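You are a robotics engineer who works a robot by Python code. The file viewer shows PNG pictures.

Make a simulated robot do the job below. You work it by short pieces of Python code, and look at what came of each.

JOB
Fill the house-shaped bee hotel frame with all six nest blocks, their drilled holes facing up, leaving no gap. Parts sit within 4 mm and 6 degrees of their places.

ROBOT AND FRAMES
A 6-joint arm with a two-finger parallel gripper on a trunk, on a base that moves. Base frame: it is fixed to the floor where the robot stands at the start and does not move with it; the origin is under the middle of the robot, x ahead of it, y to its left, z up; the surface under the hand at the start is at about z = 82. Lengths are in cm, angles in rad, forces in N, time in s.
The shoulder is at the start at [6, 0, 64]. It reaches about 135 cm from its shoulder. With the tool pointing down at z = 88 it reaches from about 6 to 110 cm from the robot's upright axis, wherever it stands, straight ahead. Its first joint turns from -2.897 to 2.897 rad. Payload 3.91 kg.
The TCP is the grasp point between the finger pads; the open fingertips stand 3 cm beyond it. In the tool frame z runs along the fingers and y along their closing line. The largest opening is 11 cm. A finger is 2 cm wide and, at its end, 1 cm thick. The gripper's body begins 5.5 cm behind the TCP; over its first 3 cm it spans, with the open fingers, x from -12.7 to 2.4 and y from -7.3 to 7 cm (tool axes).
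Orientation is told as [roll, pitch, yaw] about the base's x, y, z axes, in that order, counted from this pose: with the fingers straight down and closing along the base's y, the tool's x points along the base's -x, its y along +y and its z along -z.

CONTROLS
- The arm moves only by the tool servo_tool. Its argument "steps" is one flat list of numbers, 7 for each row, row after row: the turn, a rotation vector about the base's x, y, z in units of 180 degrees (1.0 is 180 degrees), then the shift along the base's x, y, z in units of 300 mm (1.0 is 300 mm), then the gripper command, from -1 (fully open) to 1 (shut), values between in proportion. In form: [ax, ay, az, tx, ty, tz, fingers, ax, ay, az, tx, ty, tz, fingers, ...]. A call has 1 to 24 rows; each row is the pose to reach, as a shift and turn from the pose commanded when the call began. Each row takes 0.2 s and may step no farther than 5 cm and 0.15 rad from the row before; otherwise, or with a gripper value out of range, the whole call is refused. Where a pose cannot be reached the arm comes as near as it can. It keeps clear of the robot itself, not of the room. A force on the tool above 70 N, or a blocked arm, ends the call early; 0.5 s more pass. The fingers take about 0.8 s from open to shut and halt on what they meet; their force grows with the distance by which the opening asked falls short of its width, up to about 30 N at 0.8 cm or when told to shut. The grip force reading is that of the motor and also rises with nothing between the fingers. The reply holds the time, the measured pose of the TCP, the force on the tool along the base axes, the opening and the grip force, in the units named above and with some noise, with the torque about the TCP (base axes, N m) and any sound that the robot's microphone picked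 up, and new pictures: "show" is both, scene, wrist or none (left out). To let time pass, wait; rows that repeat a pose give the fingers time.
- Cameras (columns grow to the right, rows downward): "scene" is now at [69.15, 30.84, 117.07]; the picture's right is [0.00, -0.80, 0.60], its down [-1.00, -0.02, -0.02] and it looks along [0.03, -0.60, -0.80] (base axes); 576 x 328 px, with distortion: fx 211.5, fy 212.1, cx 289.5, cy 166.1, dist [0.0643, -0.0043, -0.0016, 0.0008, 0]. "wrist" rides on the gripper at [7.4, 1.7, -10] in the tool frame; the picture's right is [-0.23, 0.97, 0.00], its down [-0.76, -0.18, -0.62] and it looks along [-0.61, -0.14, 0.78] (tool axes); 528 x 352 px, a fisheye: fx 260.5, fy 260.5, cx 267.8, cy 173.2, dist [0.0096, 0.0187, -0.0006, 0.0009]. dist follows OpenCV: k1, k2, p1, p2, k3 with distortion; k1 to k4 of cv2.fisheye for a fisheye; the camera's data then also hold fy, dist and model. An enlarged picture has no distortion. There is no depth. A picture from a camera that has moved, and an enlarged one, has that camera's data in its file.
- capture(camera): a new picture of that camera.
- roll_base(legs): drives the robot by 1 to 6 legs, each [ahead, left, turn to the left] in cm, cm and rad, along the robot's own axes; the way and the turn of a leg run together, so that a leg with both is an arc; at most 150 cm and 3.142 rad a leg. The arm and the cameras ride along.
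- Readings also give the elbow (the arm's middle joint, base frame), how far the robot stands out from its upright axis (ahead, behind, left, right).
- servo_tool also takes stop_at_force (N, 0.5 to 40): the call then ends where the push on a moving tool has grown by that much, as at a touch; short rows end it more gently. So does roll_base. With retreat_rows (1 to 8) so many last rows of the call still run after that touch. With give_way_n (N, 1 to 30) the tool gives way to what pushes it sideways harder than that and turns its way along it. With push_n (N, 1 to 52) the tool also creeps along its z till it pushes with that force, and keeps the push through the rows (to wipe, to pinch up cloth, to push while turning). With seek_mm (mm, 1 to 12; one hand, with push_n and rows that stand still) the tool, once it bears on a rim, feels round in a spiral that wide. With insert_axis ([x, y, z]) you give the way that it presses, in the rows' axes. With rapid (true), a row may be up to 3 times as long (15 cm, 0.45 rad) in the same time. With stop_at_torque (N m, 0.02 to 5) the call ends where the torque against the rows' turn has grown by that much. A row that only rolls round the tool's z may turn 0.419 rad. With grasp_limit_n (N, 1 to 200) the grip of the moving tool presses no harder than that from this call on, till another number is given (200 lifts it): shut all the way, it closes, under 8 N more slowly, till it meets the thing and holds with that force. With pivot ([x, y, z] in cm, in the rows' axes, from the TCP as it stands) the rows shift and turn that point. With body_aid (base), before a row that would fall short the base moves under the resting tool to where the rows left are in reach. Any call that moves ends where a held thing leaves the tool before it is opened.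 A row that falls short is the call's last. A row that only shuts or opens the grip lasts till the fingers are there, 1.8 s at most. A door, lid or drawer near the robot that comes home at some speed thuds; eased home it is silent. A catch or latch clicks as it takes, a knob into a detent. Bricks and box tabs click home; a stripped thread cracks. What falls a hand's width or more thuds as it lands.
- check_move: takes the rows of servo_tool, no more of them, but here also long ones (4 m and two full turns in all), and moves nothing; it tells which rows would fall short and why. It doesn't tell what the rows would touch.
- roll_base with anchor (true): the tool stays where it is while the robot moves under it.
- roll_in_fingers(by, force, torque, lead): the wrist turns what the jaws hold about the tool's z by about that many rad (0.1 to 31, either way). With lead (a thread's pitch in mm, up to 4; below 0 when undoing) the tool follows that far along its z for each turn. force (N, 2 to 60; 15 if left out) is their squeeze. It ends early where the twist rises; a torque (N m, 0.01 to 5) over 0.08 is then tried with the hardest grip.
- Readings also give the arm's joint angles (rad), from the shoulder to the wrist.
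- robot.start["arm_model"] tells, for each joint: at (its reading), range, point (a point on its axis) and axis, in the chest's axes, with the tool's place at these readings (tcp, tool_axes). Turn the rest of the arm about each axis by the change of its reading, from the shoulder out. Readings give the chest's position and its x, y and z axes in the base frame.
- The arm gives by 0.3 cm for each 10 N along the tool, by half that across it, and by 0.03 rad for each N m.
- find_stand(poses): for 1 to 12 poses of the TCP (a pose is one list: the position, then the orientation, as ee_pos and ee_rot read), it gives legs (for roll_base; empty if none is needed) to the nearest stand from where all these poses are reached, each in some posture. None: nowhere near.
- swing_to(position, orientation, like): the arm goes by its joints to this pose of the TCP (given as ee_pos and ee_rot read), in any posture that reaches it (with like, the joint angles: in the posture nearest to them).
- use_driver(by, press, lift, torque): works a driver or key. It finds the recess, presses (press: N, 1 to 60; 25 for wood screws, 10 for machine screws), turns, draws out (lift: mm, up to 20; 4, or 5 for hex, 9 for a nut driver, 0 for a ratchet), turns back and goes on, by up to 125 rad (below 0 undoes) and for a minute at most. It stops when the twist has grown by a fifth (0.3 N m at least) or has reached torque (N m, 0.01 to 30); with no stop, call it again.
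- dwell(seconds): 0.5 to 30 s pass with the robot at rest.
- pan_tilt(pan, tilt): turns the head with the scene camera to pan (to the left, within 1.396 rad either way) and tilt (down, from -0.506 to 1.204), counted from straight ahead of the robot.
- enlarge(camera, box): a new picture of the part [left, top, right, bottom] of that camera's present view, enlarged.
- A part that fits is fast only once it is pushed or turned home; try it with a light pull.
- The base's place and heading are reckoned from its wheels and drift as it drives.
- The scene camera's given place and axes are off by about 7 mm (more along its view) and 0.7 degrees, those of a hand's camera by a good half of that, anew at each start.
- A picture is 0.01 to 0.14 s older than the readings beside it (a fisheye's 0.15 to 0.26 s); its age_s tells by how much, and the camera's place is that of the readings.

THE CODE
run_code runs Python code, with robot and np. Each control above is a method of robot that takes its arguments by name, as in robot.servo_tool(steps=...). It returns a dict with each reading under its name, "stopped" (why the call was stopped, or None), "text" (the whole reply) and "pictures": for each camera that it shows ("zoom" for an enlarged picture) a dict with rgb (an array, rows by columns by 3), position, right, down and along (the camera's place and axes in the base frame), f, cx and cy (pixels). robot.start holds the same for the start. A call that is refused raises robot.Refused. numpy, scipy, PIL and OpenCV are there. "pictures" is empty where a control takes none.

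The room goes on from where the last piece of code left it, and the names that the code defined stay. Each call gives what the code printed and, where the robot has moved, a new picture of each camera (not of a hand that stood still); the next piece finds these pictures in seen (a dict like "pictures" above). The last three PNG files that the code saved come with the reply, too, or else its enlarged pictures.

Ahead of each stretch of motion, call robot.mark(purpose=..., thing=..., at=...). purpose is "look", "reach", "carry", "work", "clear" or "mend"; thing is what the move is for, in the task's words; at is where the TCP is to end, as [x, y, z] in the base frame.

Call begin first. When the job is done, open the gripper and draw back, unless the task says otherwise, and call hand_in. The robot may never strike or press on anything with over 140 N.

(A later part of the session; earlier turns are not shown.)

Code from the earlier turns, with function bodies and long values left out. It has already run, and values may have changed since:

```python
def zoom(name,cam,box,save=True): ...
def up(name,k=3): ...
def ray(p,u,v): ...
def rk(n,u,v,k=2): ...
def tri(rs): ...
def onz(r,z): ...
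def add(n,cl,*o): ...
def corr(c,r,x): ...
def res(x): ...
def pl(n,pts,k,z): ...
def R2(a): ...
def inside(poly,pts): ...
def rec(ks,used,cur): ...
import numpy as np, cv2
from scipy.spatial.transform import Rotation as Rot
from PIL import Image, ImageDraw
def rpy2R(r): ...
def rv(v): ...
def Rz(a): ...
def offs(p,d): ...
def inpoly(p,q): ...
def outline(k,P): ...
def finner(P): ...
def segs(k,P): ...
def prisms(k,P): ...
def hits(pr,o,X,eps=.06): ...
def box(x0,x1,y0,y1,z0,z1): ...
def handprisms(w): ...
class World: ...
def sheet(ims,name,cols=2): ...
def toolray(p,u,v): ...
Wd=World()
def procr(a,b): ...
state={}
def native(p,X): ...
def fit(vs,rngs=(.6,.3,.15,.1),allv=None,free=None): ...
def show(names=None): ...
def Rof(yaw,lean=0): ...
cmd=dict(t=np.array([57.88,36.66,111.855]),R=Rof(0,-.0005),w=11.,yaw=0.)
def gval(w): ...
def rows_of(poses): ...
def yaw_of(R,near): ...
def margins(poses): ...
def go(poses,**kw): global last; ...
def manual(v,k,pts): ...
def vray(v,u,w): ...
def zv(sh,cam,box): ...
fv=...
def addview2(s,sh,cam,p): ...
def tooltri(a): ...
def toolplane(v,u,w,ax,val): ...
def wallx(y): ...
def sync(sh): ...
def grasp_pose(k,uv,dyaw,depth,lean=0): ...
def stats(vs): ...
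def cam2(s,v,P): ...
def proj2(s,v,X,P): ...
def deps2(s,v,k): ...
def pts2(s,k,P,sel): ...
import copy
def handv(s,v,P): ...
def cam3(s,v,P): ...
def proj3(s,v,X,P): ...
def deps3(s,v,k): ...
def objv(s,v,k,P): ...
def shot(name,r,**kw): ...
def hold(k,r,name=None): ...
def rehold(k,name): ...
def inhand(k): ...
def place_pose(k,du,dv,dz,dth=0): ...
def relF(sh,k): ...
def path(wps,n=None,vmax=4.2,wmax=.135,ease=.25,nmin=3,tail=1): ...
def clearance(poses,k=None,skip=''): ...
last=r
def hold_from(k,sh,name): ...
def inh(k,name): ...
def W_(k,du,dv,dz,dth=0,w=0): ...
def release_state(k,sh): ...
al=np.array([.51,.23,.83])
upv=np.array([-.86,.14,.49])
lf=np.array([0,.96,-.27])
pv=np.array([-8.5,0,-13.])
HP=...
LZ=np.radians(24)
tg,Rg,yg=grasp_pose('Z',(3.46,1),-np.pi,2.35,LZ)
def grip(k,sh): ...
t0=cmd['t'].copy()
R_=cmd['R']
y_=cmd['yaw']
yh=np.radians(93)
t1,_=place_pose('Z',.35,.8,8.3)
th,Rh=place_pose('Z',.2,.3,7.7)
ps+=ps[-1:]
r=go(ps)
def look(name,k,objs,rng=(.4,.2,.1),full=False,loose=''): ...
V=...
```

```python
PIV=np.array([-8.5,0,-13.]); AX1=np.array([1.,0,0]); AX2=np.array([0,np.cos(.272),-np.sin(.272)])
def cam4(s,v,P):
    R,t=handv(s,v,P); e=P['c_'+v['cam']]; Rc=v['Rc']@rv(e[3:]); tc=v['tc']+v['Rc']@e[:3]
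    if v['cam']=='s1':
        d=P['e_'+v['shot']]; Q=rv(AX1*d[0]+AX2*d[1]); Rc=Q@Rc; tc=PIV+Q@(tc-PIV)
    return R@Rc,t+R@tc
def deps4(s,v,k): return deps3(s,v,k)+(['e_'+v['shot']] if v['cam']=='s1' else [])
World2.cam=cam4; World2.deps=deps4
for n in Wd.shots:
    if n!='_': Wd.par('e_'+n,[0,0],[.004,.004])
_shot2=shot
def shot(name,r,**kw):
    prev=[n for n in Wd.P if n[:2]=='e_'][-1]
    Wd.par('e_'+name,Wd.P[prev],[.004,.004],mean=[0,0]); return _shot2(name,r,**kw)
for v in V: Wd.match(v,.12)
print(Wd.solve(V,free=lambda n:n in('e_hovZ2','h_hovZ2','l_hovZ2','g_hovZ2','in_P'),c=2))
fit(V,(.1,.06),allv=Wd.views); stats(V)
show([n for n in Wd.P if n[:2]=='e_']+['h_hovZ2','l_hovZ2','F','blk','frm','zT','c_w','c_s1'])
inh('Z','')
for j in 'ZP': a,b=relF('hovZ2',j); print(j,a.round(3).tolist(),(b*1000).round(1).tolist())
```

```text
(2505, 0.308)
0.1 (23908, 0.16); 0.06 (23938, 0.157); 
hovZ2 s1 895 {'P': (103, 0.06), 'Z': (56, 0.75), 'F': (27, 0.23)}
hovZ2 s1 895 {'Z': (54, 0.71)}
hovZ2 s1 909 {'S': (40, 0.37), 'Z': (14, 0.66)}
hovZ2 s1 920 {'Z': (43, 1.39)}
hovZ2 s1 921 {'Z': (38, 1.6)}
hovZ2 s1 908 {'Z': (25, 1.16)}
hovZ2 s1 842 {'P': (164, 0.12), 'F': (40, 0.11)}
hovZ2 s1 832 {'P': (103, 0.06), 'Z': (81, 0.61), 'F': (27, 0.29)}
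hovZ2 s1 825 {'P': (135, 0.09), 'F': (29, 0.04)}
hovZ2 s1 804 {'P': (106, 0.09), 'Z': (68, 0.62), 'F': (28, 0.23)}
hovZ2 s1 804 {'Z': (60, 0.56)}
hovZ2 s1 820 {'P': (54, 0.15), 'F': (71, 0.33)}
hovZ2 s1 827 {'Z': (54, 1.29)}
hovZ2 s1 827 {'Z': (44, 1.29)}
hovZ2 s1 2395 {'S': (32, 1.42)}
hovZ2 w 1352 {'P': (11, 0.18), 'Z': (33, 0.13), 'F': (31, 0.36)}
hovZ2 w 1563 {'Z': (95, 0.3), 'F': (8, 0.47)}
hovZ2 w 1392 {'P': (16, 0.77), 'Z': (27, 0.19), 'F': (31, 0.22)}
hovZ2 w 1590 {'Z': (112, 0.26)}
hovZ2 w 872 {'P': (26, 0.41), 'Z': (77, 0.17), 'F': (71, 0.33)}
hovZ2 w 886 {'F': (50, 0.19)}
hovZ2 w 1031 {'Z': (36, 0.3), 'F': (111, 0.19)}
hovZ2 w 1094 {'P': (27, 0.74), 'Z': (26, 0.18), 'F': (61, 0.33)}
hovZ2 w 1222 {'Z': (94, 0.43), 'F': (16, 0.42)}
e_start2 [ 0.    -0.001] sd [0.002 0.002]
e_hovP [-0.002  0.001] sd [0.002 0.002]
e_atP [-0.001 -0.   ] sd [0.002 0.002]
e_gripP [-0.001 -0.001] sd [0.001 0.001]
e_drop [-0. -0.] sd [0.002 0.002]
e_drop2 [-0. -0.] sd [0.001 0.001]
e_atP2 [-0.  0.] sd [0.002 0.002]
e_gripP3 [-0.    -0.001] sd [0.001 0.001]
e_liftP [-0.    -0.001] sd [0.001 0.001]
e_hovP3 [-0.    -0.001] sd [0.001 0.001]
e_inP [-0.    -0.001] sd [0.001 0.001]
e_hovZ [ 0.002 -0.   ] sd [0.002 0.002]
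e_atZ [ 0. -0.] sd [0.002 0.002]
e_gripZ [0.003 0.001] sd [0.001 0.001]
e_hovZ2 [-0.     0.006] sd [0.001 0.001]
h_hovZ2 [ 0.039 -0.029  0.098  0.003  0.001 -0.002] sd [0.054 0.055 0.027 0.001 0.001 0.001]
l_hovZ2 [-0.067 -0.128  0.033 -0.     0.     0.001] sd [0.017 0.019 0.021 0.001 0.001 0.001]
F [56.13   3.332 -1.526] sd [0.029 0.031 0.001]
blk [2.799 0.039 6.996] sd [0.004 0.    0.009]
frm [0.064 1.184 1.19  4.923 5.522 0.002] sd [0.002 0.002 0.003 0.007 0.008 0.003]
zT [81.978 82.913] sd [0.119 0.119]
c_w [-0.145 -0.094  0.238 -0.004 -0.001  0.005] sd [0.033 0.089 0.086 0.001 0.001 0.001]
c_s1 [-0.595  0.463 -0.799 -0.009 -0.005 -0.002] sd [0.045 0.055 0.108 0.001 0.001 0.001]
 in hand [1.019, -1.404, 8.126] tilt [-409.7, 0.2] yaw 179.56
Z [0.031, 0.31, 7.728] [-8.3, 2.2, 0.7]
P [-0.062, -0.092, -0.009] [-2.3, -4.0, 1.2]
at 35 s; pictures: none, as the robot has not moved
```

```python
Pk=copy.deepcopy(Wd.P)
def onlyk(vs,k): return [dict(v,m={k:v['m'][k]}) for v in vs if k in v.get('m',{})]
for sh,g in (('hovZ2','g_hovZ2'),('gripZ','g0_Z'),('hovP3','g_hovP3')):
  k='Z' if 'Z' in sh else 'P'
  for c in('s1','w'):
    vs=[v for v in Wd.views if v['shot']==sh and v['cam']==c]
    for _ in range(2):
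        for v in vs: Wd.match(v,.1,only=k)
        e=Wd.solve(onlyk(vs,k),free=lambda n:n==g,c=2)
    print(sh,c,e,np.round(Wd.P[g],4).tolist(),np.round(Wd.sd[g],3).tolist())
    Wd.P=copy.deepcopy(Pk)
print([ (n,Wd.shots[n]['r']['head pan, tilt']) for n in Wd.shots if n!='_'])
print([(v['shot'],np.round(v['raw'][1],2).tolist(),np.round(Rot.from_matrix(v['Rc'].T@v['raw'][0]).as_rotvec()*1000,1).tolist()) for v in {v['shot']:v for v in Wd.views if v['cam']=='s1'}.values()])
```

```text
hovZ2 s1 (537, 0.396) [0.0104, -0.0058, 0.0092, -0.0056, -0.0049, -0.0024] [0.004, 0.004, 0.004, 0.001, 0.001, 0.001]
hovZ2 w (500, 0.144) [-0.0189, 0.0135, -0.0305, -0.0045, 0.0015, -0.0025] [0.004, 0.003, 0.004, 0.001, 0.001, 0.001]
gripZ s1 (240, 0.23) [-0.0064, 0.0012, -0.0429, 0.002, -0.0019, -0.0032] [0.006, 0.005, 0.004, 0.001, 0.001, 0.001]
gripZ w (268, 0.107) [-0.0216, -0.0105, -0.0693, -0.0014, 0.0008, -0.0023] [0.006, 0.005, 0.004, 0.001, 0.001, 0.001]
hovP3 s1 (606, 0.148) [0.0064, -0.0592, 0.0611, 0.0005, -0.001, -0.0008] [0.002, 0.003, 0.002, 0.0, 0.0, 0.0]
hovP3 w (704, 0.169) [0.004, -0.0579, 0.0675, 0.0004, -0.0005, -0.0008] [0.003, 0.004, 0.004, 0.001, 0.0, 0.0]
[('start', [-0.642, -0.028]), ('start2', [0.272, 0.529]), ('hovP', [0.272, 0.529]), ('atP', [0.272, 0.529]), ('atPb', [0.272, 0.529]), ('gripP', [0.272, 0.529]), ('hovP2', [0.272, 0.529]), ('drop', [0.272, 0.529]), ('drop2', [0.272, 0.529]), ('atP2', [0.272, 0.529]), ('gripP3', [0.272, 0.529]), ('liftP', [0.272, 0.529]), ('hovP3', [0.272, 0.529]), ('inP', [0.272, 0.529]), ('hovZ', [0.272, 0.529]), ('atZ', [0.272, 0.529]), ('gripZ', [0.272, 0.529]), ('hovZ2', [0.272, 0.529])]
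[('start2', [-5.71, 2.64, -3.64], [0.0, 0.0, 0.0]), ('hovP', [-5.63, 2.71, -3.66], [-1.3, -1.7, -1.3]), ('atP', [-5.78, 2.64, -3.61], [-2.0, -1.9, -1.3]), ('gripP', [-5.71, 2.68, -3.62], [-1.5, -1.1, -1.0]), ('drop', [-5.73, 2.75, -3.58], [-1.1, 0.9, -1.2]), ('drop2', [-5.73, 2.76, -3.56], [-1.5, 1.9, -0.2]), ('atP2', [-5.75, 2.46, -3.64], [-1.6, -3.2, -1.7]), ('gripP3', [-5.76, 2.46, -3.64], [-1.7, -3.4, -0.9]), ('liftP', [-5.74, 2.51, -3.7], [-1.4, -2.8, -0.5]), ('hovP3', [-5.77, 2.65, -3.64], [-1.7, -0.7, 0.2]), ('inP', [-5.78, 2.6, -3.66], [0.6, -2.3, -0.4]), ('hovZ', [-5.72, 2.54, -3.63], [0.0, 0.8, -0.8]), ('atZ', [-5.74, 2.63, -3.67], [-0.4, -1.7, -0.3]), ('gripZ', [-5.74, 2.63, -3.67], [0.2, -2.5, -0.9]), ('hovZ2', [-5.73, 2.55, -3.74], [1.3, -1.5, -1.5])]
at 35 s; pictures: none, as the robot has not moved
```

```python
def cam5(s,v,P):
    R,t=handv(s,v,P); e=P['c_'+v['cam']]; Rc=v['Rc']@rv(e[3:]); tc=v['tc']+v['Rc']@e[:3]
    if v['cam']=='s1':
        d=P['e_'+v['shot']]; Q=rv(d[3:]); Rc=Q@Rc; tc=PIV+Q@(tc-PIV)+d[:3]
    return R@Rc,t+R@tc
World2.cam=cam5; ESIG=[.025]*3+[.003]*3
for n in [n for n in Wd.P if n[:2]=='e_']: Wd.par(n,np.zeros(6),ESIG)
def shot(name,r,**kw):
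    Wd.par('e_'+name,np.zeros(6),ESIG); return _shot2(name,r,**kw)
print(Wd.solve(Wd.views,c=3)); fit(V,(.08,.06),allv=Wd.views); stats(V)
show(['e_gripZ','e_hovZ2','e_hovP3','h_hovZ2','l_hovZ2','F','blk','frm','zT'])
inh('Z','')
for j in 'ZP': a,b=relF('hovZ2',j); print(j,a.round(3).tolist(),(b*1000).round(1).tolist())
Image.fromarray(Wd.shots['hovZ2']['scene']['rgb']).save('a.png')
```

```text
(23935, 0.159)
0.08 (23923, 0.148); 0.06 (23915, 0.147); 
hovZ2 s1 895 {'P': (103, 0.07), 'Z': (55, 0.23), 'F': (24, 0.34)}
hovZ2 s1 895 {'Z': (52, 0.14)}
hovZ2 s1 909 {'S': (47, 0.1), 'Z': (14, 0.14)}
hovZ2 s1 920 {'Z': (42, 0.18)}
hovZ2 s1 921 {'Z': (36, 0.23)}
hovZ2 s1 908 {'Z': (25, 0.16)}
hovZ2 s1 842 {'P': (164, 0.09), 'F': (40, 0.13)}
hovZ2 s1 832 {'P': (103, 0.06), 'Z': (80, 0.22), 'F': (24, 0.35)}
hovZ2 s1 825 {'P': (134, 0.1), 'F': (28, 0.06)}
hovZ2 s1 804 {'P': (106, 0.1), 'Z': (66, 0.25), 'F': (25, 0.35)}
hovZ2 s1 804 {'Z': (58, 0.15)}
hovZ2 s1 820 {'P': (54, 0.09), 'F': (71, 0.35)}
hovZ2 s1 827 {'Z': (52, 0.15)}
hovZ2 s1 827 {'Z': (44, 0.17)}
hovZ2 s1 2395 {'S': (33, 0.73)}
hovZ2 w 1352 {'P': (10, 0.61), 'Z': (33, 0.11), 'F': (31, 0.41)}
hovZ2 w 1563 {'Z': (95, 0.17), 'F': (8, 0.46)}
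hovZ2 w 1392 {'P': (16, 0.74), 'Z': (27, 0.07), 'F': (30, 0.23)}
hovZ2 w 1590 {'Z': (112, 0.14)}
hovZ2 w 872 {'P': (26, 0.57), 'Z': (77, 0.12), 'F': (70, 0.33)}
hovZ2 w 886 {'F': (50, 0.22)}
hovZ2 w 1031 {'Z': (36, 0.18), 'F': (111, 0.17)}
hovZ2 w 1094 {'P': (26, 1.14), 'Z': (26, 0.05), 'F': (61, 0.36)}
hovZ2 w 1222 {'Z': (94, 0.31), 'F': (16, 0.42)}
e_gripZ [ 0.021 -0.034  0.006  0.001 -0.     0.   ] sd [0.016 0.016 0.012 0.001 0.001 0.001]
e_hovZ2 [ 0.079  0.003 -0.004  0.001  0.001 -0.   ] sd [0.014 0.014 0.011 0.001 0.001 0.001]
e_hovP3 [-0.02   0.008 -0.007 -0.     0.     0.   ] sd [0.012 0.013 0.011 0.001 0.001 0.001]
h_hovZ2 [ 0.024 -0.019  0.046  0.003  0.001 -0.001] sd [0.055 0.056 0.027 0.001 0.001 0.001]
l_hovZ2 [-0.049 -0.105  0.089 -0.001  0.     0.   ] sd [0.017 0.02  0.017 0.001 0.001 0.001]
F [56.133  3.332 -1.525] sd [0.029 0.032 0.001]
blk [2.799 0.04  6.997] sd [0.004 0.    0.009]
frm [0.064 1.183 1.19  4.921 5.52  0.003] sd [0.002 0.002 0.003 0.008 0.009 0.003]
zT [82.051 82.99 ] sd [0.122 0.122]
 in hand [1.013, -1.407, 8.061] tilt [-409.2, 1.4] yaw 179.46
Z [0.04, 0.295, 7.662] [-6.6, 2.9, -0.6]
P [-0.117, -0.08, -0.085] [0.5, 1.8, 0.5]
at 35 s; pictures: a.png
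```

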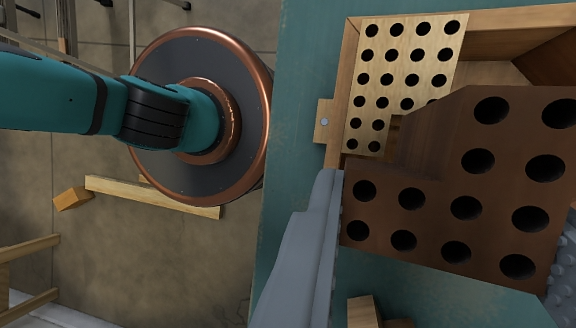

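```python
INSIG=np.array([.5,.5,.005,.0005,.0005,.1])
Wd.pri['in_P']=(Wd.pri['in_P'][0],INSIG)
def release_state(k,sh):
    a,b=relF(sh,k); Wd.par('in_'+k,[a[0],a[1],0,0,0,b[2]],INSIG); state[k]=('in','in_'+k)
print(Wd.solve(Wd.views)); show(['F','frm','zT'])
for j in 'ZP': a,b=relF('hovZ2',j); print(j,a.round(3).tolist(),(b*1000).round(1).tolist())
sync('hovZ2')
ps=path([W_('Z',.08,.22,7.0),W_('Z',-.04,.15,5.6),W_('Z',-.04,.12,4.3),W_('Z',.12,-.08,1.6),W_('Z',.17,-.15,.38)],vmax=.5,ease=.1); ps+=ps[-1:]*2; print(len(ps),clearance(ps,'Z'),'\n',clearance([(a,b,5.5) for a,b,c in ps[-2:]],skip='Z'))
r=go(ps,stop_at_force=10)
V=look('inZ','Z','ZPFS')
```

```text
(23915, 0.149)
F [56.129  3.341 -1.525] sd [0.029 0.031 0.001]
frm [0.066 1.183 1.189 4.921 5.521 0.002] sd [0.002 0.002 0.003 0.008 0.009 0.003]
zT [82.086 83.023] sd [0.121 0.121]
Z [0.082, 0.298, 7.709] [-7.3, 5.2, -0.6]
P [-0.063, -0.084, -0.003] [-0.1, 0.0, 0.3]
19 0.62P 0.28P 0.19P 0.14P 0.10P 0.10P 0.10P 0.10P 0.12P 0.10F 0.06F 0.02F -0.01F -0.03F -0.05F -0.06F -0.06F -0.06F -0.06F 
 0.06F 0.06F
t 39.2 stopped None pos [53.37, -1.95, 91.13] err [-0.08  0.17 -0.01] [-0.0048, -0.0043, 0.0] F [-0.2, 0.7, -0.2] T [0.04, 0.0, 0.01] open 5.48 30.0 out 59.7 q [0.215, -0.154, 0.0, 2.053, 0.41, 1.374, -1.95]
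{'mean force': [0.37, 0.72, -0.58], "joints allow a turn about the tool's z of": [4.887, -1.047]}
0.4 (2266, 1.487); 0.2 (2271, 0.64); 0.1 (2275, 0.506); 
0.08 (2278, 0.469); 0.06 (2272, 0.449); 
true-cmd [ 0.04  0.03 -0.06] [-4.9 -3.  -1.5] h [ 0.12 -0.14 -0.05] lag [-0.    0.06  0.03]
inZ in hand [0.946, -1.427, 8.089] tilt [-405.6, 2.5] yaw 179.39
Z rel to its place [0.097, -0.065, 0.277] mrad [4.0, -1.6, -2.6]
P rel to its place [-0.063, -0.084, -0.003] mrad [-0.1, 0.0, 0.3]
at 39 s; pictures: scene, wrist, a.png
```

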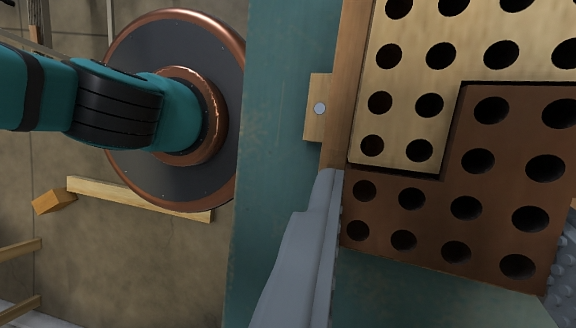

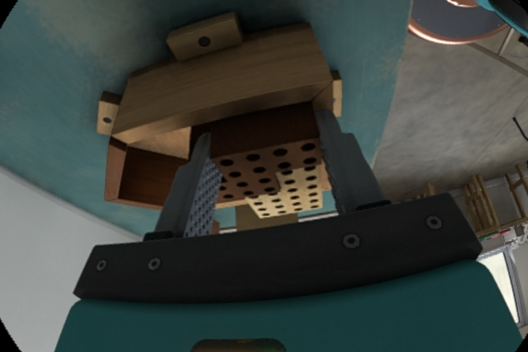

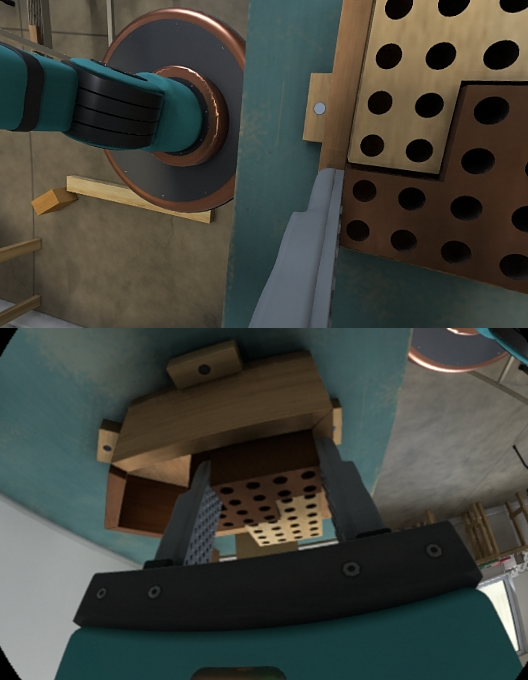

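```python
def look(name,k,objs,rng=(.4,.2,.1),full=False,loose=''):
    if k: rehold(k,'g_'+name)
    for j in loose:
        n=state[j][1]; m=n.split('@')[0]+'@'+name; Wd.par(m,Wd.P[n],Wd.pri[n][1],mean=np.r_[Wd.P[n][:2],0,0,0,Wd.P[n][5]]); state[j]=(state[j][0],m)
    V=shot(name,last,objs=objs)
    for v in V: v['skip']=''.join(j for j in 'SGOPZIF' if j not in objs)
    fr=['g_'+name,'h_'+name,'l_'+name]
    fit(V,rng,free=lambda n:n in fr)
    fr+=['e_'+name]+[state[j][1] for j in loose]
    fit(V,(.1,.08,.06),free=lambda n:n in fr)
    if full: print(Wd.solve(Wd.views))
    R,t=Wd.hand(name,Wd.P); print('true-cmd',t-cmd['t'],(Rot.from_matrix(R@cmd['R'].T).as_rotvec()*1000).round(1),'h',Wd.P['h_'+name][:3],'lag',Wd.P['l_'+name][:3],'head',Wd.P['e_'+name][:3])
    if k: inh(k,name)
    for j in objs:
        if j==k or state[j][0]=='in':
            a,b=relF(name,j); print(j,'rel to its place',a.round(3).tolist(),'mrad',(b*1000).round(1).tolist())
    Image.fromarray(np.concatenate([Wd.shots[name]['scene']['rgb'][:, :528],Wd.shots[name]['wrist']['rgb']])).save('a.png')
    return V
fit(V,(.08,.06),free=lambda n:n in('g_inZ','h_inZ','l_inZ','e_inZ')); print(relF('inZ','Z'))
release_state('Z','inZ')
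tg,Rg,yg=grasp_pose('S',(2.5,4.47),np.pi/2,1.85); print(tg,np.degrees(yg))
t0=cmd['t'].copy(); R_=cmd['R']; y_=cmd['yaw']
robot.mark(purpose='clear',thing='brown Z-shaped nest block',at=list(t0+[0,0,3]))
r=go([(t0,R_,6.6)])
hv=tg+[0,0,3.8]
ps=path([(t0+[0,-.5,3.2],R_,y_,6.6),(np.r_[(t0[:2]+hv[:2])/2,96],Rof((y_+yg)/2,LZ/2),(y_+yg)/2,5.2),(hv,Rg,yg,4.6)],ease=.12)
print(len(ps),clearance(ps),robot.check_move(steps=rows_of(ps))['text'])
```

```text
0.08 (2279, 0.356); 0.06 (2280, 0.334); 
(array([ 0.08, -0.1 ,  0.34]), array([ 0., -0., -0.]))
[ 55.92 -15.82  90.23] -57.90396095767939
t 40.0 stopped None pos [53.34, -1.92, 91.12] err [-0.11  0.2  -0.02] [-0.0049, -0.0025, 0.0008] F [0.0, 0.1, -0.5] T [-0.01, -0.03, -0.02] open 6.56 0.0 out 59.7 q [0.213, -0.154, 0.0, 2.053, 0.41, 1.374, -1.948]
{'mean force': [0.36, 0.15, -0.26], "joints allow a turn about the tool's z of": [4.887, -1.047]}
24 0.42Z 1.15Z 2.23Z 2.64Z 2.85Z 2.95Z 3.07Z 3.20Z 3.36Z 3.56Z 3.81Z 4.19S 4.03S 3.88S 3.72S 3.55S 3.38S 3.20S 2.93S 2.65S 2.40S 2.24S 2.05S 2.02S every row is in reach
at 40 s; pictures: scene, wrist
```

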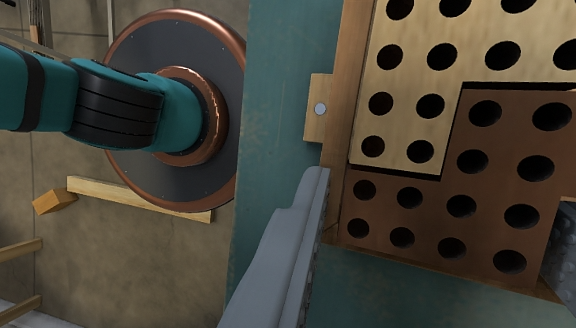

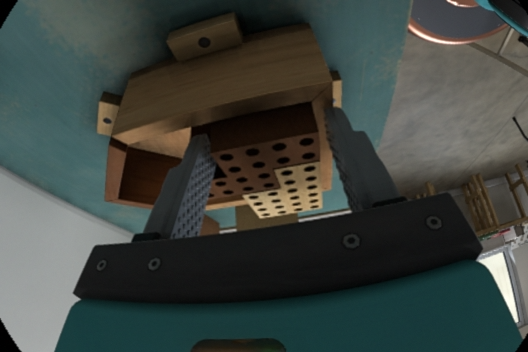

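```python
V=look('relZ',None,'ZPF',rng=(.15,),loose='ZP')
robot.mark(purpose='reach',thing='small gable nest block',at=list(tg))
r=go(ps); V=look('hovS',None,'SFZPG',full=True); stats(V); show(['t_S','t_G','F','zT'])
```

```text
0.15 (2099, 2.514); 
0.1 (2363, 0.604); 0.08 (2467, 0.382); 0.06 (2463, 0.346); 
true-cmd [ 0.    0.01 -0.08] [-3.3 -1.4 -0.9] h [ 0.11 -0.18 -0.06] lag [-0.01  0.04  0.03] head [ 0.03 -0.01 -0.  ]
Z rel to its place [0.091, -0.13, -0.01] mrad [0.3, 0.2, 0.5]
P rel to its place [-0.039, -0.105, -0.011] mrad [0.2, 0.2, 0.3]
t 45.2 stopped None pos [55.92, -15.64, 94.08] err [-0.    0.18  0.05] [0.0011, 0.0077, -0.0034] F [-0.1, 0.1, -0.3] T [-0.02, -0.03, -0.01] open 4.69 0.2 out 65.4 q [0.307, -0.112, 0.0, 1.925, 0.0, 1.333, 0.707]
{"joints allow a turn about the tool's z of": [2.269, -3.665]}
0.4 (1493, 0.902); 0.2 (1556, 0.385); 0.1 (1554, 0.297); 
0.1 (1554, 0.28); 0.08 (1554, 0.254); 0.06 (1555, 0.249); 
(30213, 0.169)
true-cmd [-0.1   0.15  0.04] [ 2.2  6.7 -1.9] h [-0.1  -0.03 -0.01] lag [ 0.04  0.05 -0.06] head [ 0.   -0.02 -0.  ]
Z rel to its place [0.083, -0.121, -0.006] mrad [0.1, 0.1, 1.0]
P rel to its place [-0.047, -0.098, -0.008] mrad [0.1, 0.1, 0.9]
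hovS s1 801 {'S': (102, 0.22)}
hovS s1 801 {'S': (81, 0.16)}
hovS s1 1041 {'F': (93, 0.4)}
hovS s1 1054 {'P': (11, 0.08), 'Z': (36, 0.13), 'F': (61, 0.54)}
hovS s1 1046 {'Z': (14, 0.13), 'F': (33, 0.49)}
hovS s1 1075 {'P': (52, 0.14), 'Z': (66, 0.14)}
hovS s1 881 {'Z': (48, 0.2), 'F': (68, 0.43)}
hovS s1 889 {'P': (66, 0.14), 'Z': (105, 0.14), 'F': (47, 0.38)}
hovS s1 919 {'P': (57, 0.14), 'Z': (105, 0.14), 'F': (45, 0.44)}
hovS s1 1522 {'G': (40, 0.33)}
hovS s1 1415 {'G': (23, 0.27)}
hovS w 1103 {'S': (187, 0.12)}
hovS w 588 {'G': (215, 0.11)}
t_S [ 55.964 -15.808  -2.582] sd [0.033 0.039 0.001]
t_G [ 75.571 -13.604   1.956] sd [0.036 0.04  0.002]
F [56.117  3.37  -1.525] sd [0.021 0.027 0.001]
zT [82.152 83.073] sd [0.112 0.112]
at 45 s; pictures: scene, wrist, a.png
```

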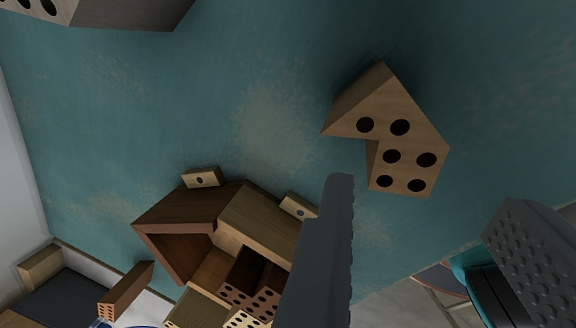

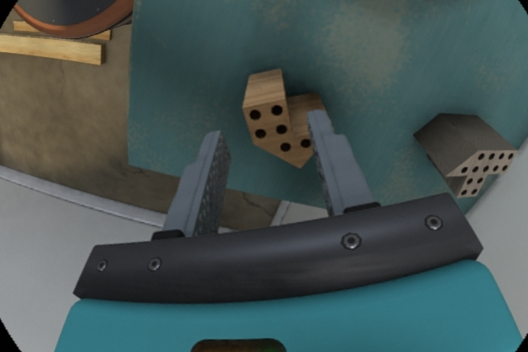

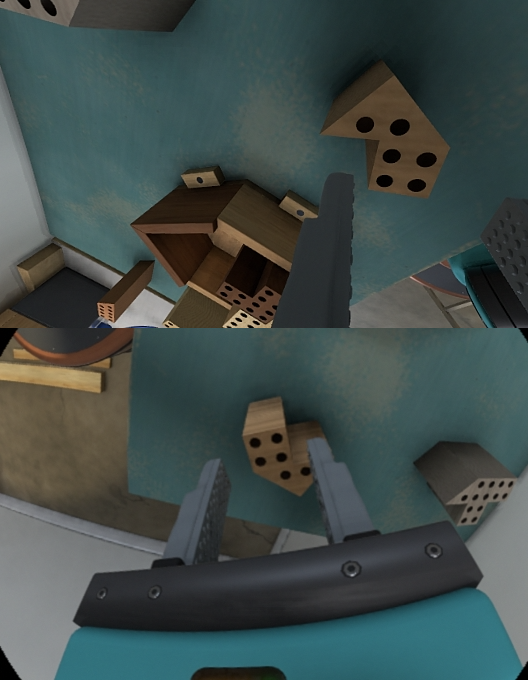

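```python
def tipz():
    a=tooltri([(fv[0],483,230),(fv[3],1465-864,1037-792)])[0]; b=tooltri([(fv[0],573,418),(fv[3],1611-864,858-792)])[0]; return a,b
print(tipz(), Wd.P['l_hovP'])
show(['c_w','c_s1','blk','frm'])
# which frame edges carry the residual?
import collections
acc=collections.defaultdict(list)
for v in Wd.views:
    if 'F' in v.get('m',{}):
        m=v['m']['F']; rr=Wd.resid(v,'F',Wd.P)
        for s_ in set(m['sel'][0]): acc[s_]+=list(np.abs(rr[m['sel'][0]==s_]))
print({int(k):(len(a),round(float(np.median(a)),2)) for k,a in sorted(acc.items())})
z=robot.enlarge(camera='scene',box=[128,205,228,262])['pictures']['zoom']; Image.fromarray(z['rgb']).resize((1152,652),Image.BICUBIC).save('a.png')
```

```text
(array([ 1.03, -3.92,  2.84]), array([-0.9 , -3.92,  2.84])) [ 0.01  0.06  0.01  0.   -0.   -0.  ]
c_w [-0.206 -0.035  0.152 -0.004 -0.     0.004] sd [0.027 0.087 0.081 0.001 0.001 0.001]
c_s1 [-0.572  0.593 -0.878 -0.009 -0.005 -0.002] sd [0.039 0.045 0.105 0.001 0.001 0.001]
blk [2.792 0.039 6.976] sd [0.003 0.    0.008]
frm [ 0.064  1.184  1.182  4.923  5.521 -0.005] sd [0.002 0.002 0.003 0.006 0.007 0.003]
{0: (380, 0.51), 1: (469, 0.27), 2: (559, 0.28), 3: (604, 0.32), 4: (568, 0.27), 5: (568, 0.26), 6: (301, 0.39), 7: (293, 0.23), 8: (326, 0.22), 9: (299, 0.28), 10: (251, 0.33), 11: (199, 0.21), 12: (183, 0.38), 13: (201, 0.27), 14: (162, 0.49), 15: (11, 0.98), 16: (65, 0.34), 17: (78, 0.81), 18: (91, 0.49), 19: (89, 0.48)}
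at 45 s; pictures: a.png
```

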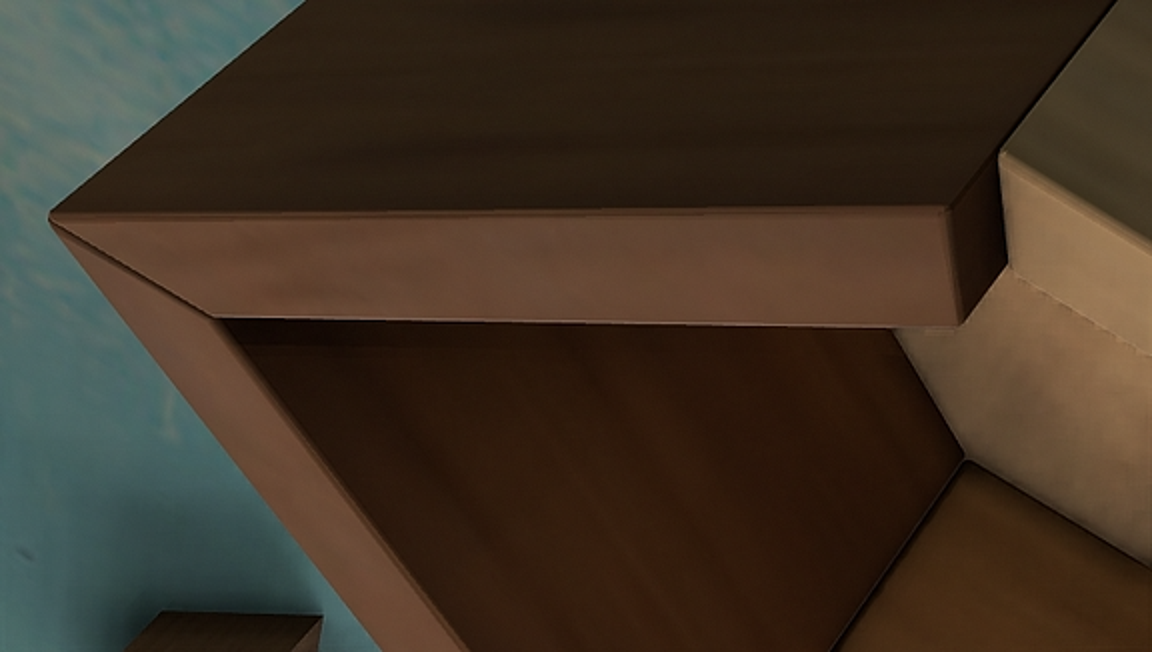

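```python
Wd.pri['blk']=(np.array([2.8,.04,7.0]),np.array([.0005,.01,.002])); Wd.pri['zT']=(np.array([81.98,82.9]),np.array([.01,1]))
print(Wd.solve(Wd.views)); print(tipz()); show(['c_w','c_s1','blk','frm','zT','F','t_S'])
sync('hovS'); tg,Rg,yg=grasp_pose('S',(2.5,4.47),np.pi/2,1.85)
ps=path([(tg+[0,0,2.3],Rg,yg,4.6),(tg,Rg,yg,4.6)],vmax=1.2,ease=.25); ps+=ps[-1:]
print(tg,len(ps),clearance(ps))
r=go(ps); V=look('atS',None,'S',rng=(.25,.1))
```

```text
(30213, 0.169)
(array([ 1.05, -3.89,  2.97]), array([-0.89, -3.88,  2.98]))
c_w [-0.175 -0.129  0.195 -0.004 -0.     0.004] sd [0.025 0.024 0.023 0.001 0.001 0.001]
c_s1 [-0.588  0.538 -0.775 -0.009 -0.005 -0.003] sd [0.023 0.025 0.023 0.001 0.001 0.001]
blk [2.8   0.039 6.998] sd [0.    0.    0.002]
frm [ 0.064  1.187  1.185  4.938  5.538 -0.005] sd [0.002 0.001 0.003 0.003 0.004 0.003]
zT [81.981 82.905] sd [0.01  0.011]
F [56.108  3.374 -1.525] sd [0.021 0.021 0.001]
t_S [ 55.956 -15.855  -2.582] sd [0.033 0.023 0.001]
[ 55.91 -15.78  90.13] 6 1.72S 0.73S 0.52S 0.52S 0.52S 0.52S
t 46.5 stopped None pos [55.94, -15.85, 90.09] err [ 0.03 -0.07 -0.04] [-0.0023, -0.0038, -0.0046] F [0.1, 1.1, 0.2] T [0.0, 0.02, 0.0] open 4.69 0.1 out 65.4 q [0.307, -0.101, 0.0, 1.988, 0.002, 1.25, 0.707]
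{"joints allow a turn about the tool's z of": [2.269, -3.665]}
0.25 (400, 0.228); 0.1 (396, 0.113); 
0.1 (394, 0.101); 0.08 (394, 0.098); 0.06 (394, 0.094); 
true-cmd [ 0.01  0.01 -0.03] [-1.1 -3.5 -4. ] h [-0.02  0.07  0.01] lag [-0.01  0.04  0.12] head [0.01 0.   0.01]
at 46 s; pictures: scene, wrist, a.png
```

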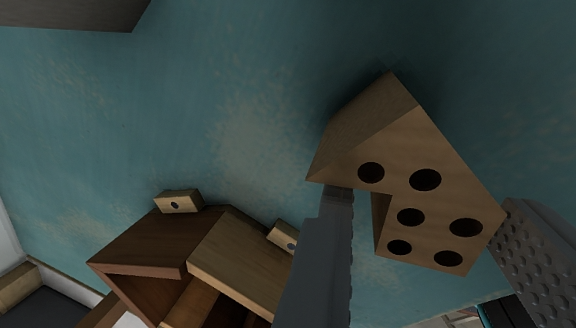

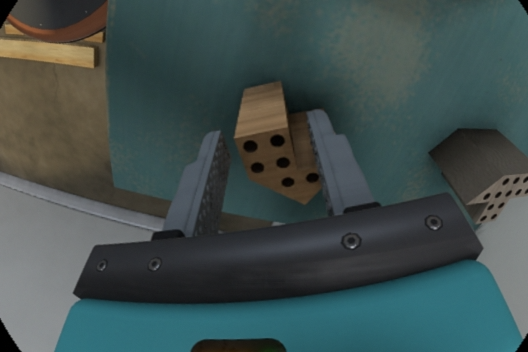

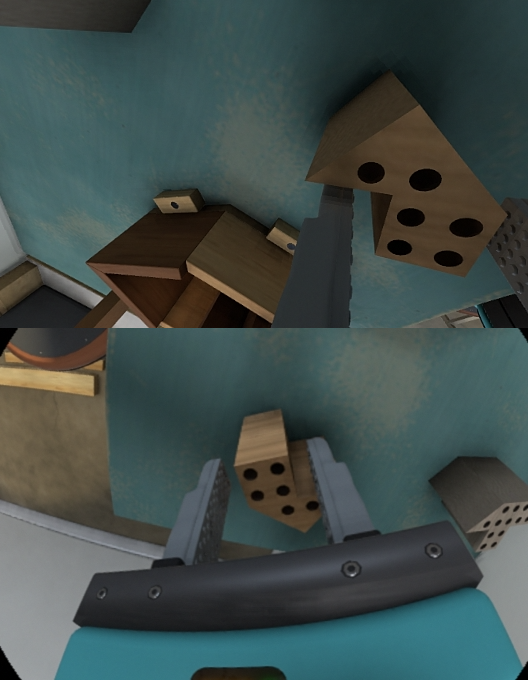

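```python
r=grip('S','atS')
t0=cmd['t'].copy(); R_=cmd['R']; y_=cmd['yaw']; yh=np.radians(3)
th,Rh=place_pose('S',0,-.45,6.2)
ps=path([(t0+[.3,.3,4.2],R_,y_,0),(np.r_[t0[0]+3.5,t0[1]+6,th[2]+1.6],Rof(y_+.5),y_,0),(th+[-.3,-3,1.3],Rof(yh-.08),yh,0),(th,Rh,yh,0)],vmax=3.2,wmax=.125,ease=.2); ps+=ps[-1:]
cl=clearance(ps,'S'); print(th,len(ps),cl)
assert 2.5<r['opening']<2.9 and min(float(a[:4]) for a in cl.split())>.5
robot.mark(purpose='carry',thing='small gable nest block',at=list(place_pose('S',0,0,0.45)[0]))
r=go(ps)
if not r['stopped']:
    V=look('hovS2','S','SZPFG'); stats(V)
```

```text
t 47.6 stopped None pos [55.98, -15.9, 90.08] err [ 0.06 -0.12 -0.02] [0.0005, 0.0008, -0.0006] F [-0.5, -0.3, -0.2] T [0.04, -0.01, -0.02] open 2.61 29.8 out 65.4 q [0.307, -0.099, 0.0, 1.986, 0.002, 1.25, 0.705]
{'mean force': [0.13, -0.05, 0.06], "joints allow a turn about the tool's z of": [2.269, -3.665]}
0.25 (313, 0.454); 0.1 (311, 0.433); 0.06 (311, 0.404); 
closed in hand [-0.123, -0.014, 8.093] tilt [-1.0, 3.5] yaw -89.57
[62.59  2.26 97.2 ] 16 9.00 9.00 9.00 9.00 7.97F 6.61F 5.07F 3.43F 2.39F 2.16F 2.06F 1.81F 1.07F 0.79F 0.79F 0.79F
t 50.9 stopped None pos [62.63, 2.15, 97.26] err [ 0.04 -0.11  0.06] [-0.0019, 0.0079, 0.0048] F [1.1, 0.0, 0.2] T [-0.08, 0.0, 0.02] open 2.61 30.2 out 73.9 q [-0.038, -0.045, 0.0, 1.799, 0.002, 1.391, -0.005]
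{"joints allow a turn about the tool's z of": [2.967, -2.967]}
0.4 (2497, 1.319); 0.2 (2462, 0.503); 0.1 (2466, 0.418); 
0.1 (2468, 0.315); 0.08 (2458, 0.288); 0.06 (2451, 0.281); 
true-cmd [0.16 0.07 0.08] [-0.6  5.   3.7] h [0.11 0.18 0.02] lag [-0.03 -0.11  0.03] head [ 0.   -0.03  0.01]
hovS2 in hand [-0.138, -0.02, 8.111] tilt [-1.3, 2.2] yaw -89.75
S rel to its place [-0.059, -0.316, 6.264] mrad [-5.4, 0.9, 0.5]
Z rel to its place [0.084, -0.119, -0.007] mrad [0.0, 0.1, 1.1]
P rel to its place [-0.047, -0.097, -0.009] mrad [0.1, 0.1, 1.0]
hovS2 s1 826 {'S': (50, 0.13), 'F': (61, 1.19)}
hovS2 s1 818 {'S': (36, 0.18), 'P': (69, 0.46), 'F': (52, 0.41)}
hovS2 s1 843 {'P': (61, 0.28)}
hovS2 s1 834 {'S': (24, 0.13), 'F': (66, 0.3)}
hovS2 s1 832 {'S': (38, 0.35)}
hovS2 s1 836 {'S': (18, 0.18), 'Z': (35, 0.23)}
hovS2 s1 840 {'S': (46, 0.32)}
hovS2 s1 856 {'S': (18, 0.2), 'Z': (35, 0.26)}
hovS2 s1 986 {'S': (16, 0.22), 'P': (74, 0.47), 'F': (37, 0.59)}
hovS2 s1 992 {'P': (67, 0.27)}
hovS2 s1 780 {'S': (20, 0.14), 'F': (37, 1.09)}
hovS2 s1 763 {'S': (46, 0.18), 'P': (17, 0.79), 'F': (62, 0.17)}
hovS2 s1 773 {'P': (117, 0.25), 'F': (13, 0.37)}
hovS2 s1 771 {'S': (29, 0.14), 'F': (57, 0.3)}
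hovS2 s1 771 {'S': (34, 0.23), 'F': (39, 0.28)}
hovS2 s1 769 {'S': (36, 0.34), 'Z': (35, 0.25)}
hovS2 w 957 {'S': (143, 0.12), 'F': (52, 0.66)}
hovS2 w 982 {'P': (17, 0.15), 'Z': (187, 0.25), 'F': (59, 1.42)}
hovS2 w 1091 {'S': (10, 0.13), 'Z': (114, 0.32), 'F': (77, 0.93)}
hovS2 w 1202 {'S': (51, 0.25), 'F': (48, 0.62)}
hovS2 w 1087 {'S': (15, 0.24), 'F': (88, 0.5)}
hovS2 w 1201 {'S': (74, 0.22), 'F': (39, 0.47)}
hovS2 w 1273 {'G': (132, 0.2)}
at 51 s; pictures: scene, wrist, a.png
```

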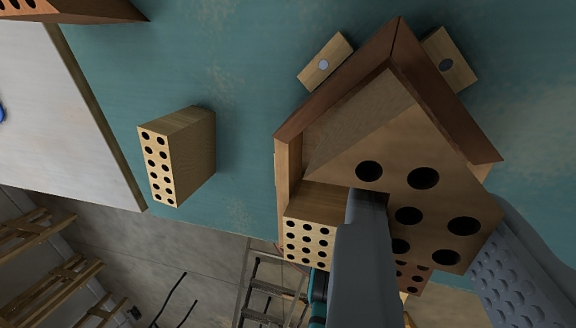

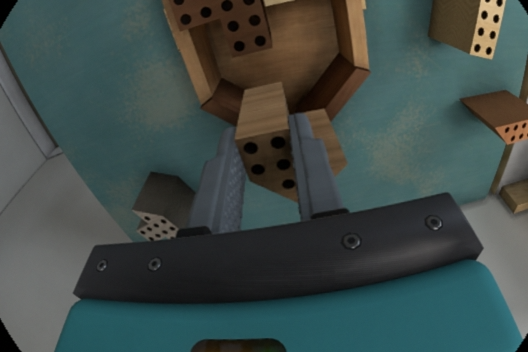

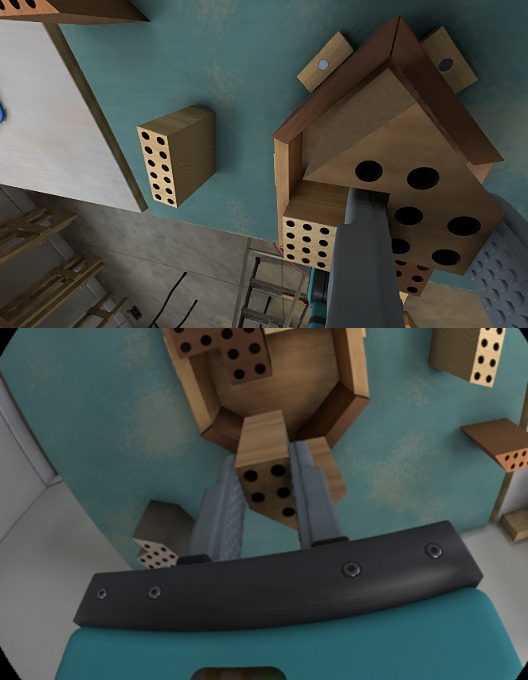

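```python
sync('hovS2')
ps=path([W_('S',0,-.3,5.2),W_('S',0,-.2,2.4),W_('S',0,.1,1.0),W_('S',0,.17,.58)],vmax=.5,ease=.12); ps+=ps[-1:]*2; print(len(ps),clearance(ps,'S'),'\n',clearance([(a,b,2.7) for a,b,c in ps[-1:]],skip='S'))
r=go(ps,stop_at_force=10)
V=look('inS','S','SZPFG')
sheet([Wd.draw(v,1) for v in V if v['cam']!='w'],'a.png',3); sheet([Wd.draw(v,1) for v in V if v['cam']=='w'],'b.png',3)
```

```text
16 0.64F 0.35F 0.32F 0.31F 0.31F 0.30F 0.28F 0.26F 0.24F 0.18F 0.10F 0.02F -0.01F -0.02F -0.02F -0.02F 
 0.15F
t 54.2 stopped None pos [63.02, 2.28, 91.63] err [-0.17 -0.02  0.03] [-0.0012, 0.0003, 0.0046] F [-1.7, -0.8, -0.2] T [-0.01, 0.03, -0.01] open 2.61 29.9 out 74.2 q [-0.038, -0.026, 0.0, 1.885, 0.002, 1.279, -0.007]
{'mean force': [-0.71, -0.57, 0.28], "joints allow a turn about the tool's z of": [2.967, -2.967]}
0.4 (2018, 0.72); 0.2 (1954, 0.574); 0.1 (1951, 0.508); 
0.1 (1952, 0.346); 0.08 (1950, 0.318); 0.06 (1937, 0.301); 
true-cmd [-0.05  0.02  0.01] [0.8 0.8 2.3] h [ 0.12  0.04 -0.03] lag [-0.04 -0.03  0.02] head [ 0.   -0.03  0.  ]
inS in hand [-0.133, -0.023, 8.101] tilt [-1.7, 3.2] yaw -89.82
S rel to its place [-0.022, 0.111, 0.595] mrad [-1.1, -0.1, 1.1]
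Z rel to its place [0.084, -0.119, -0.007] mrad [0.0, 0.1, 1.1]
P rel to its place [-0.047, -0.097, -0.009] mrad [0.1, 0.1, 1.0]
at 54 s; pictures: scene, wrist, a.png, b.png
```

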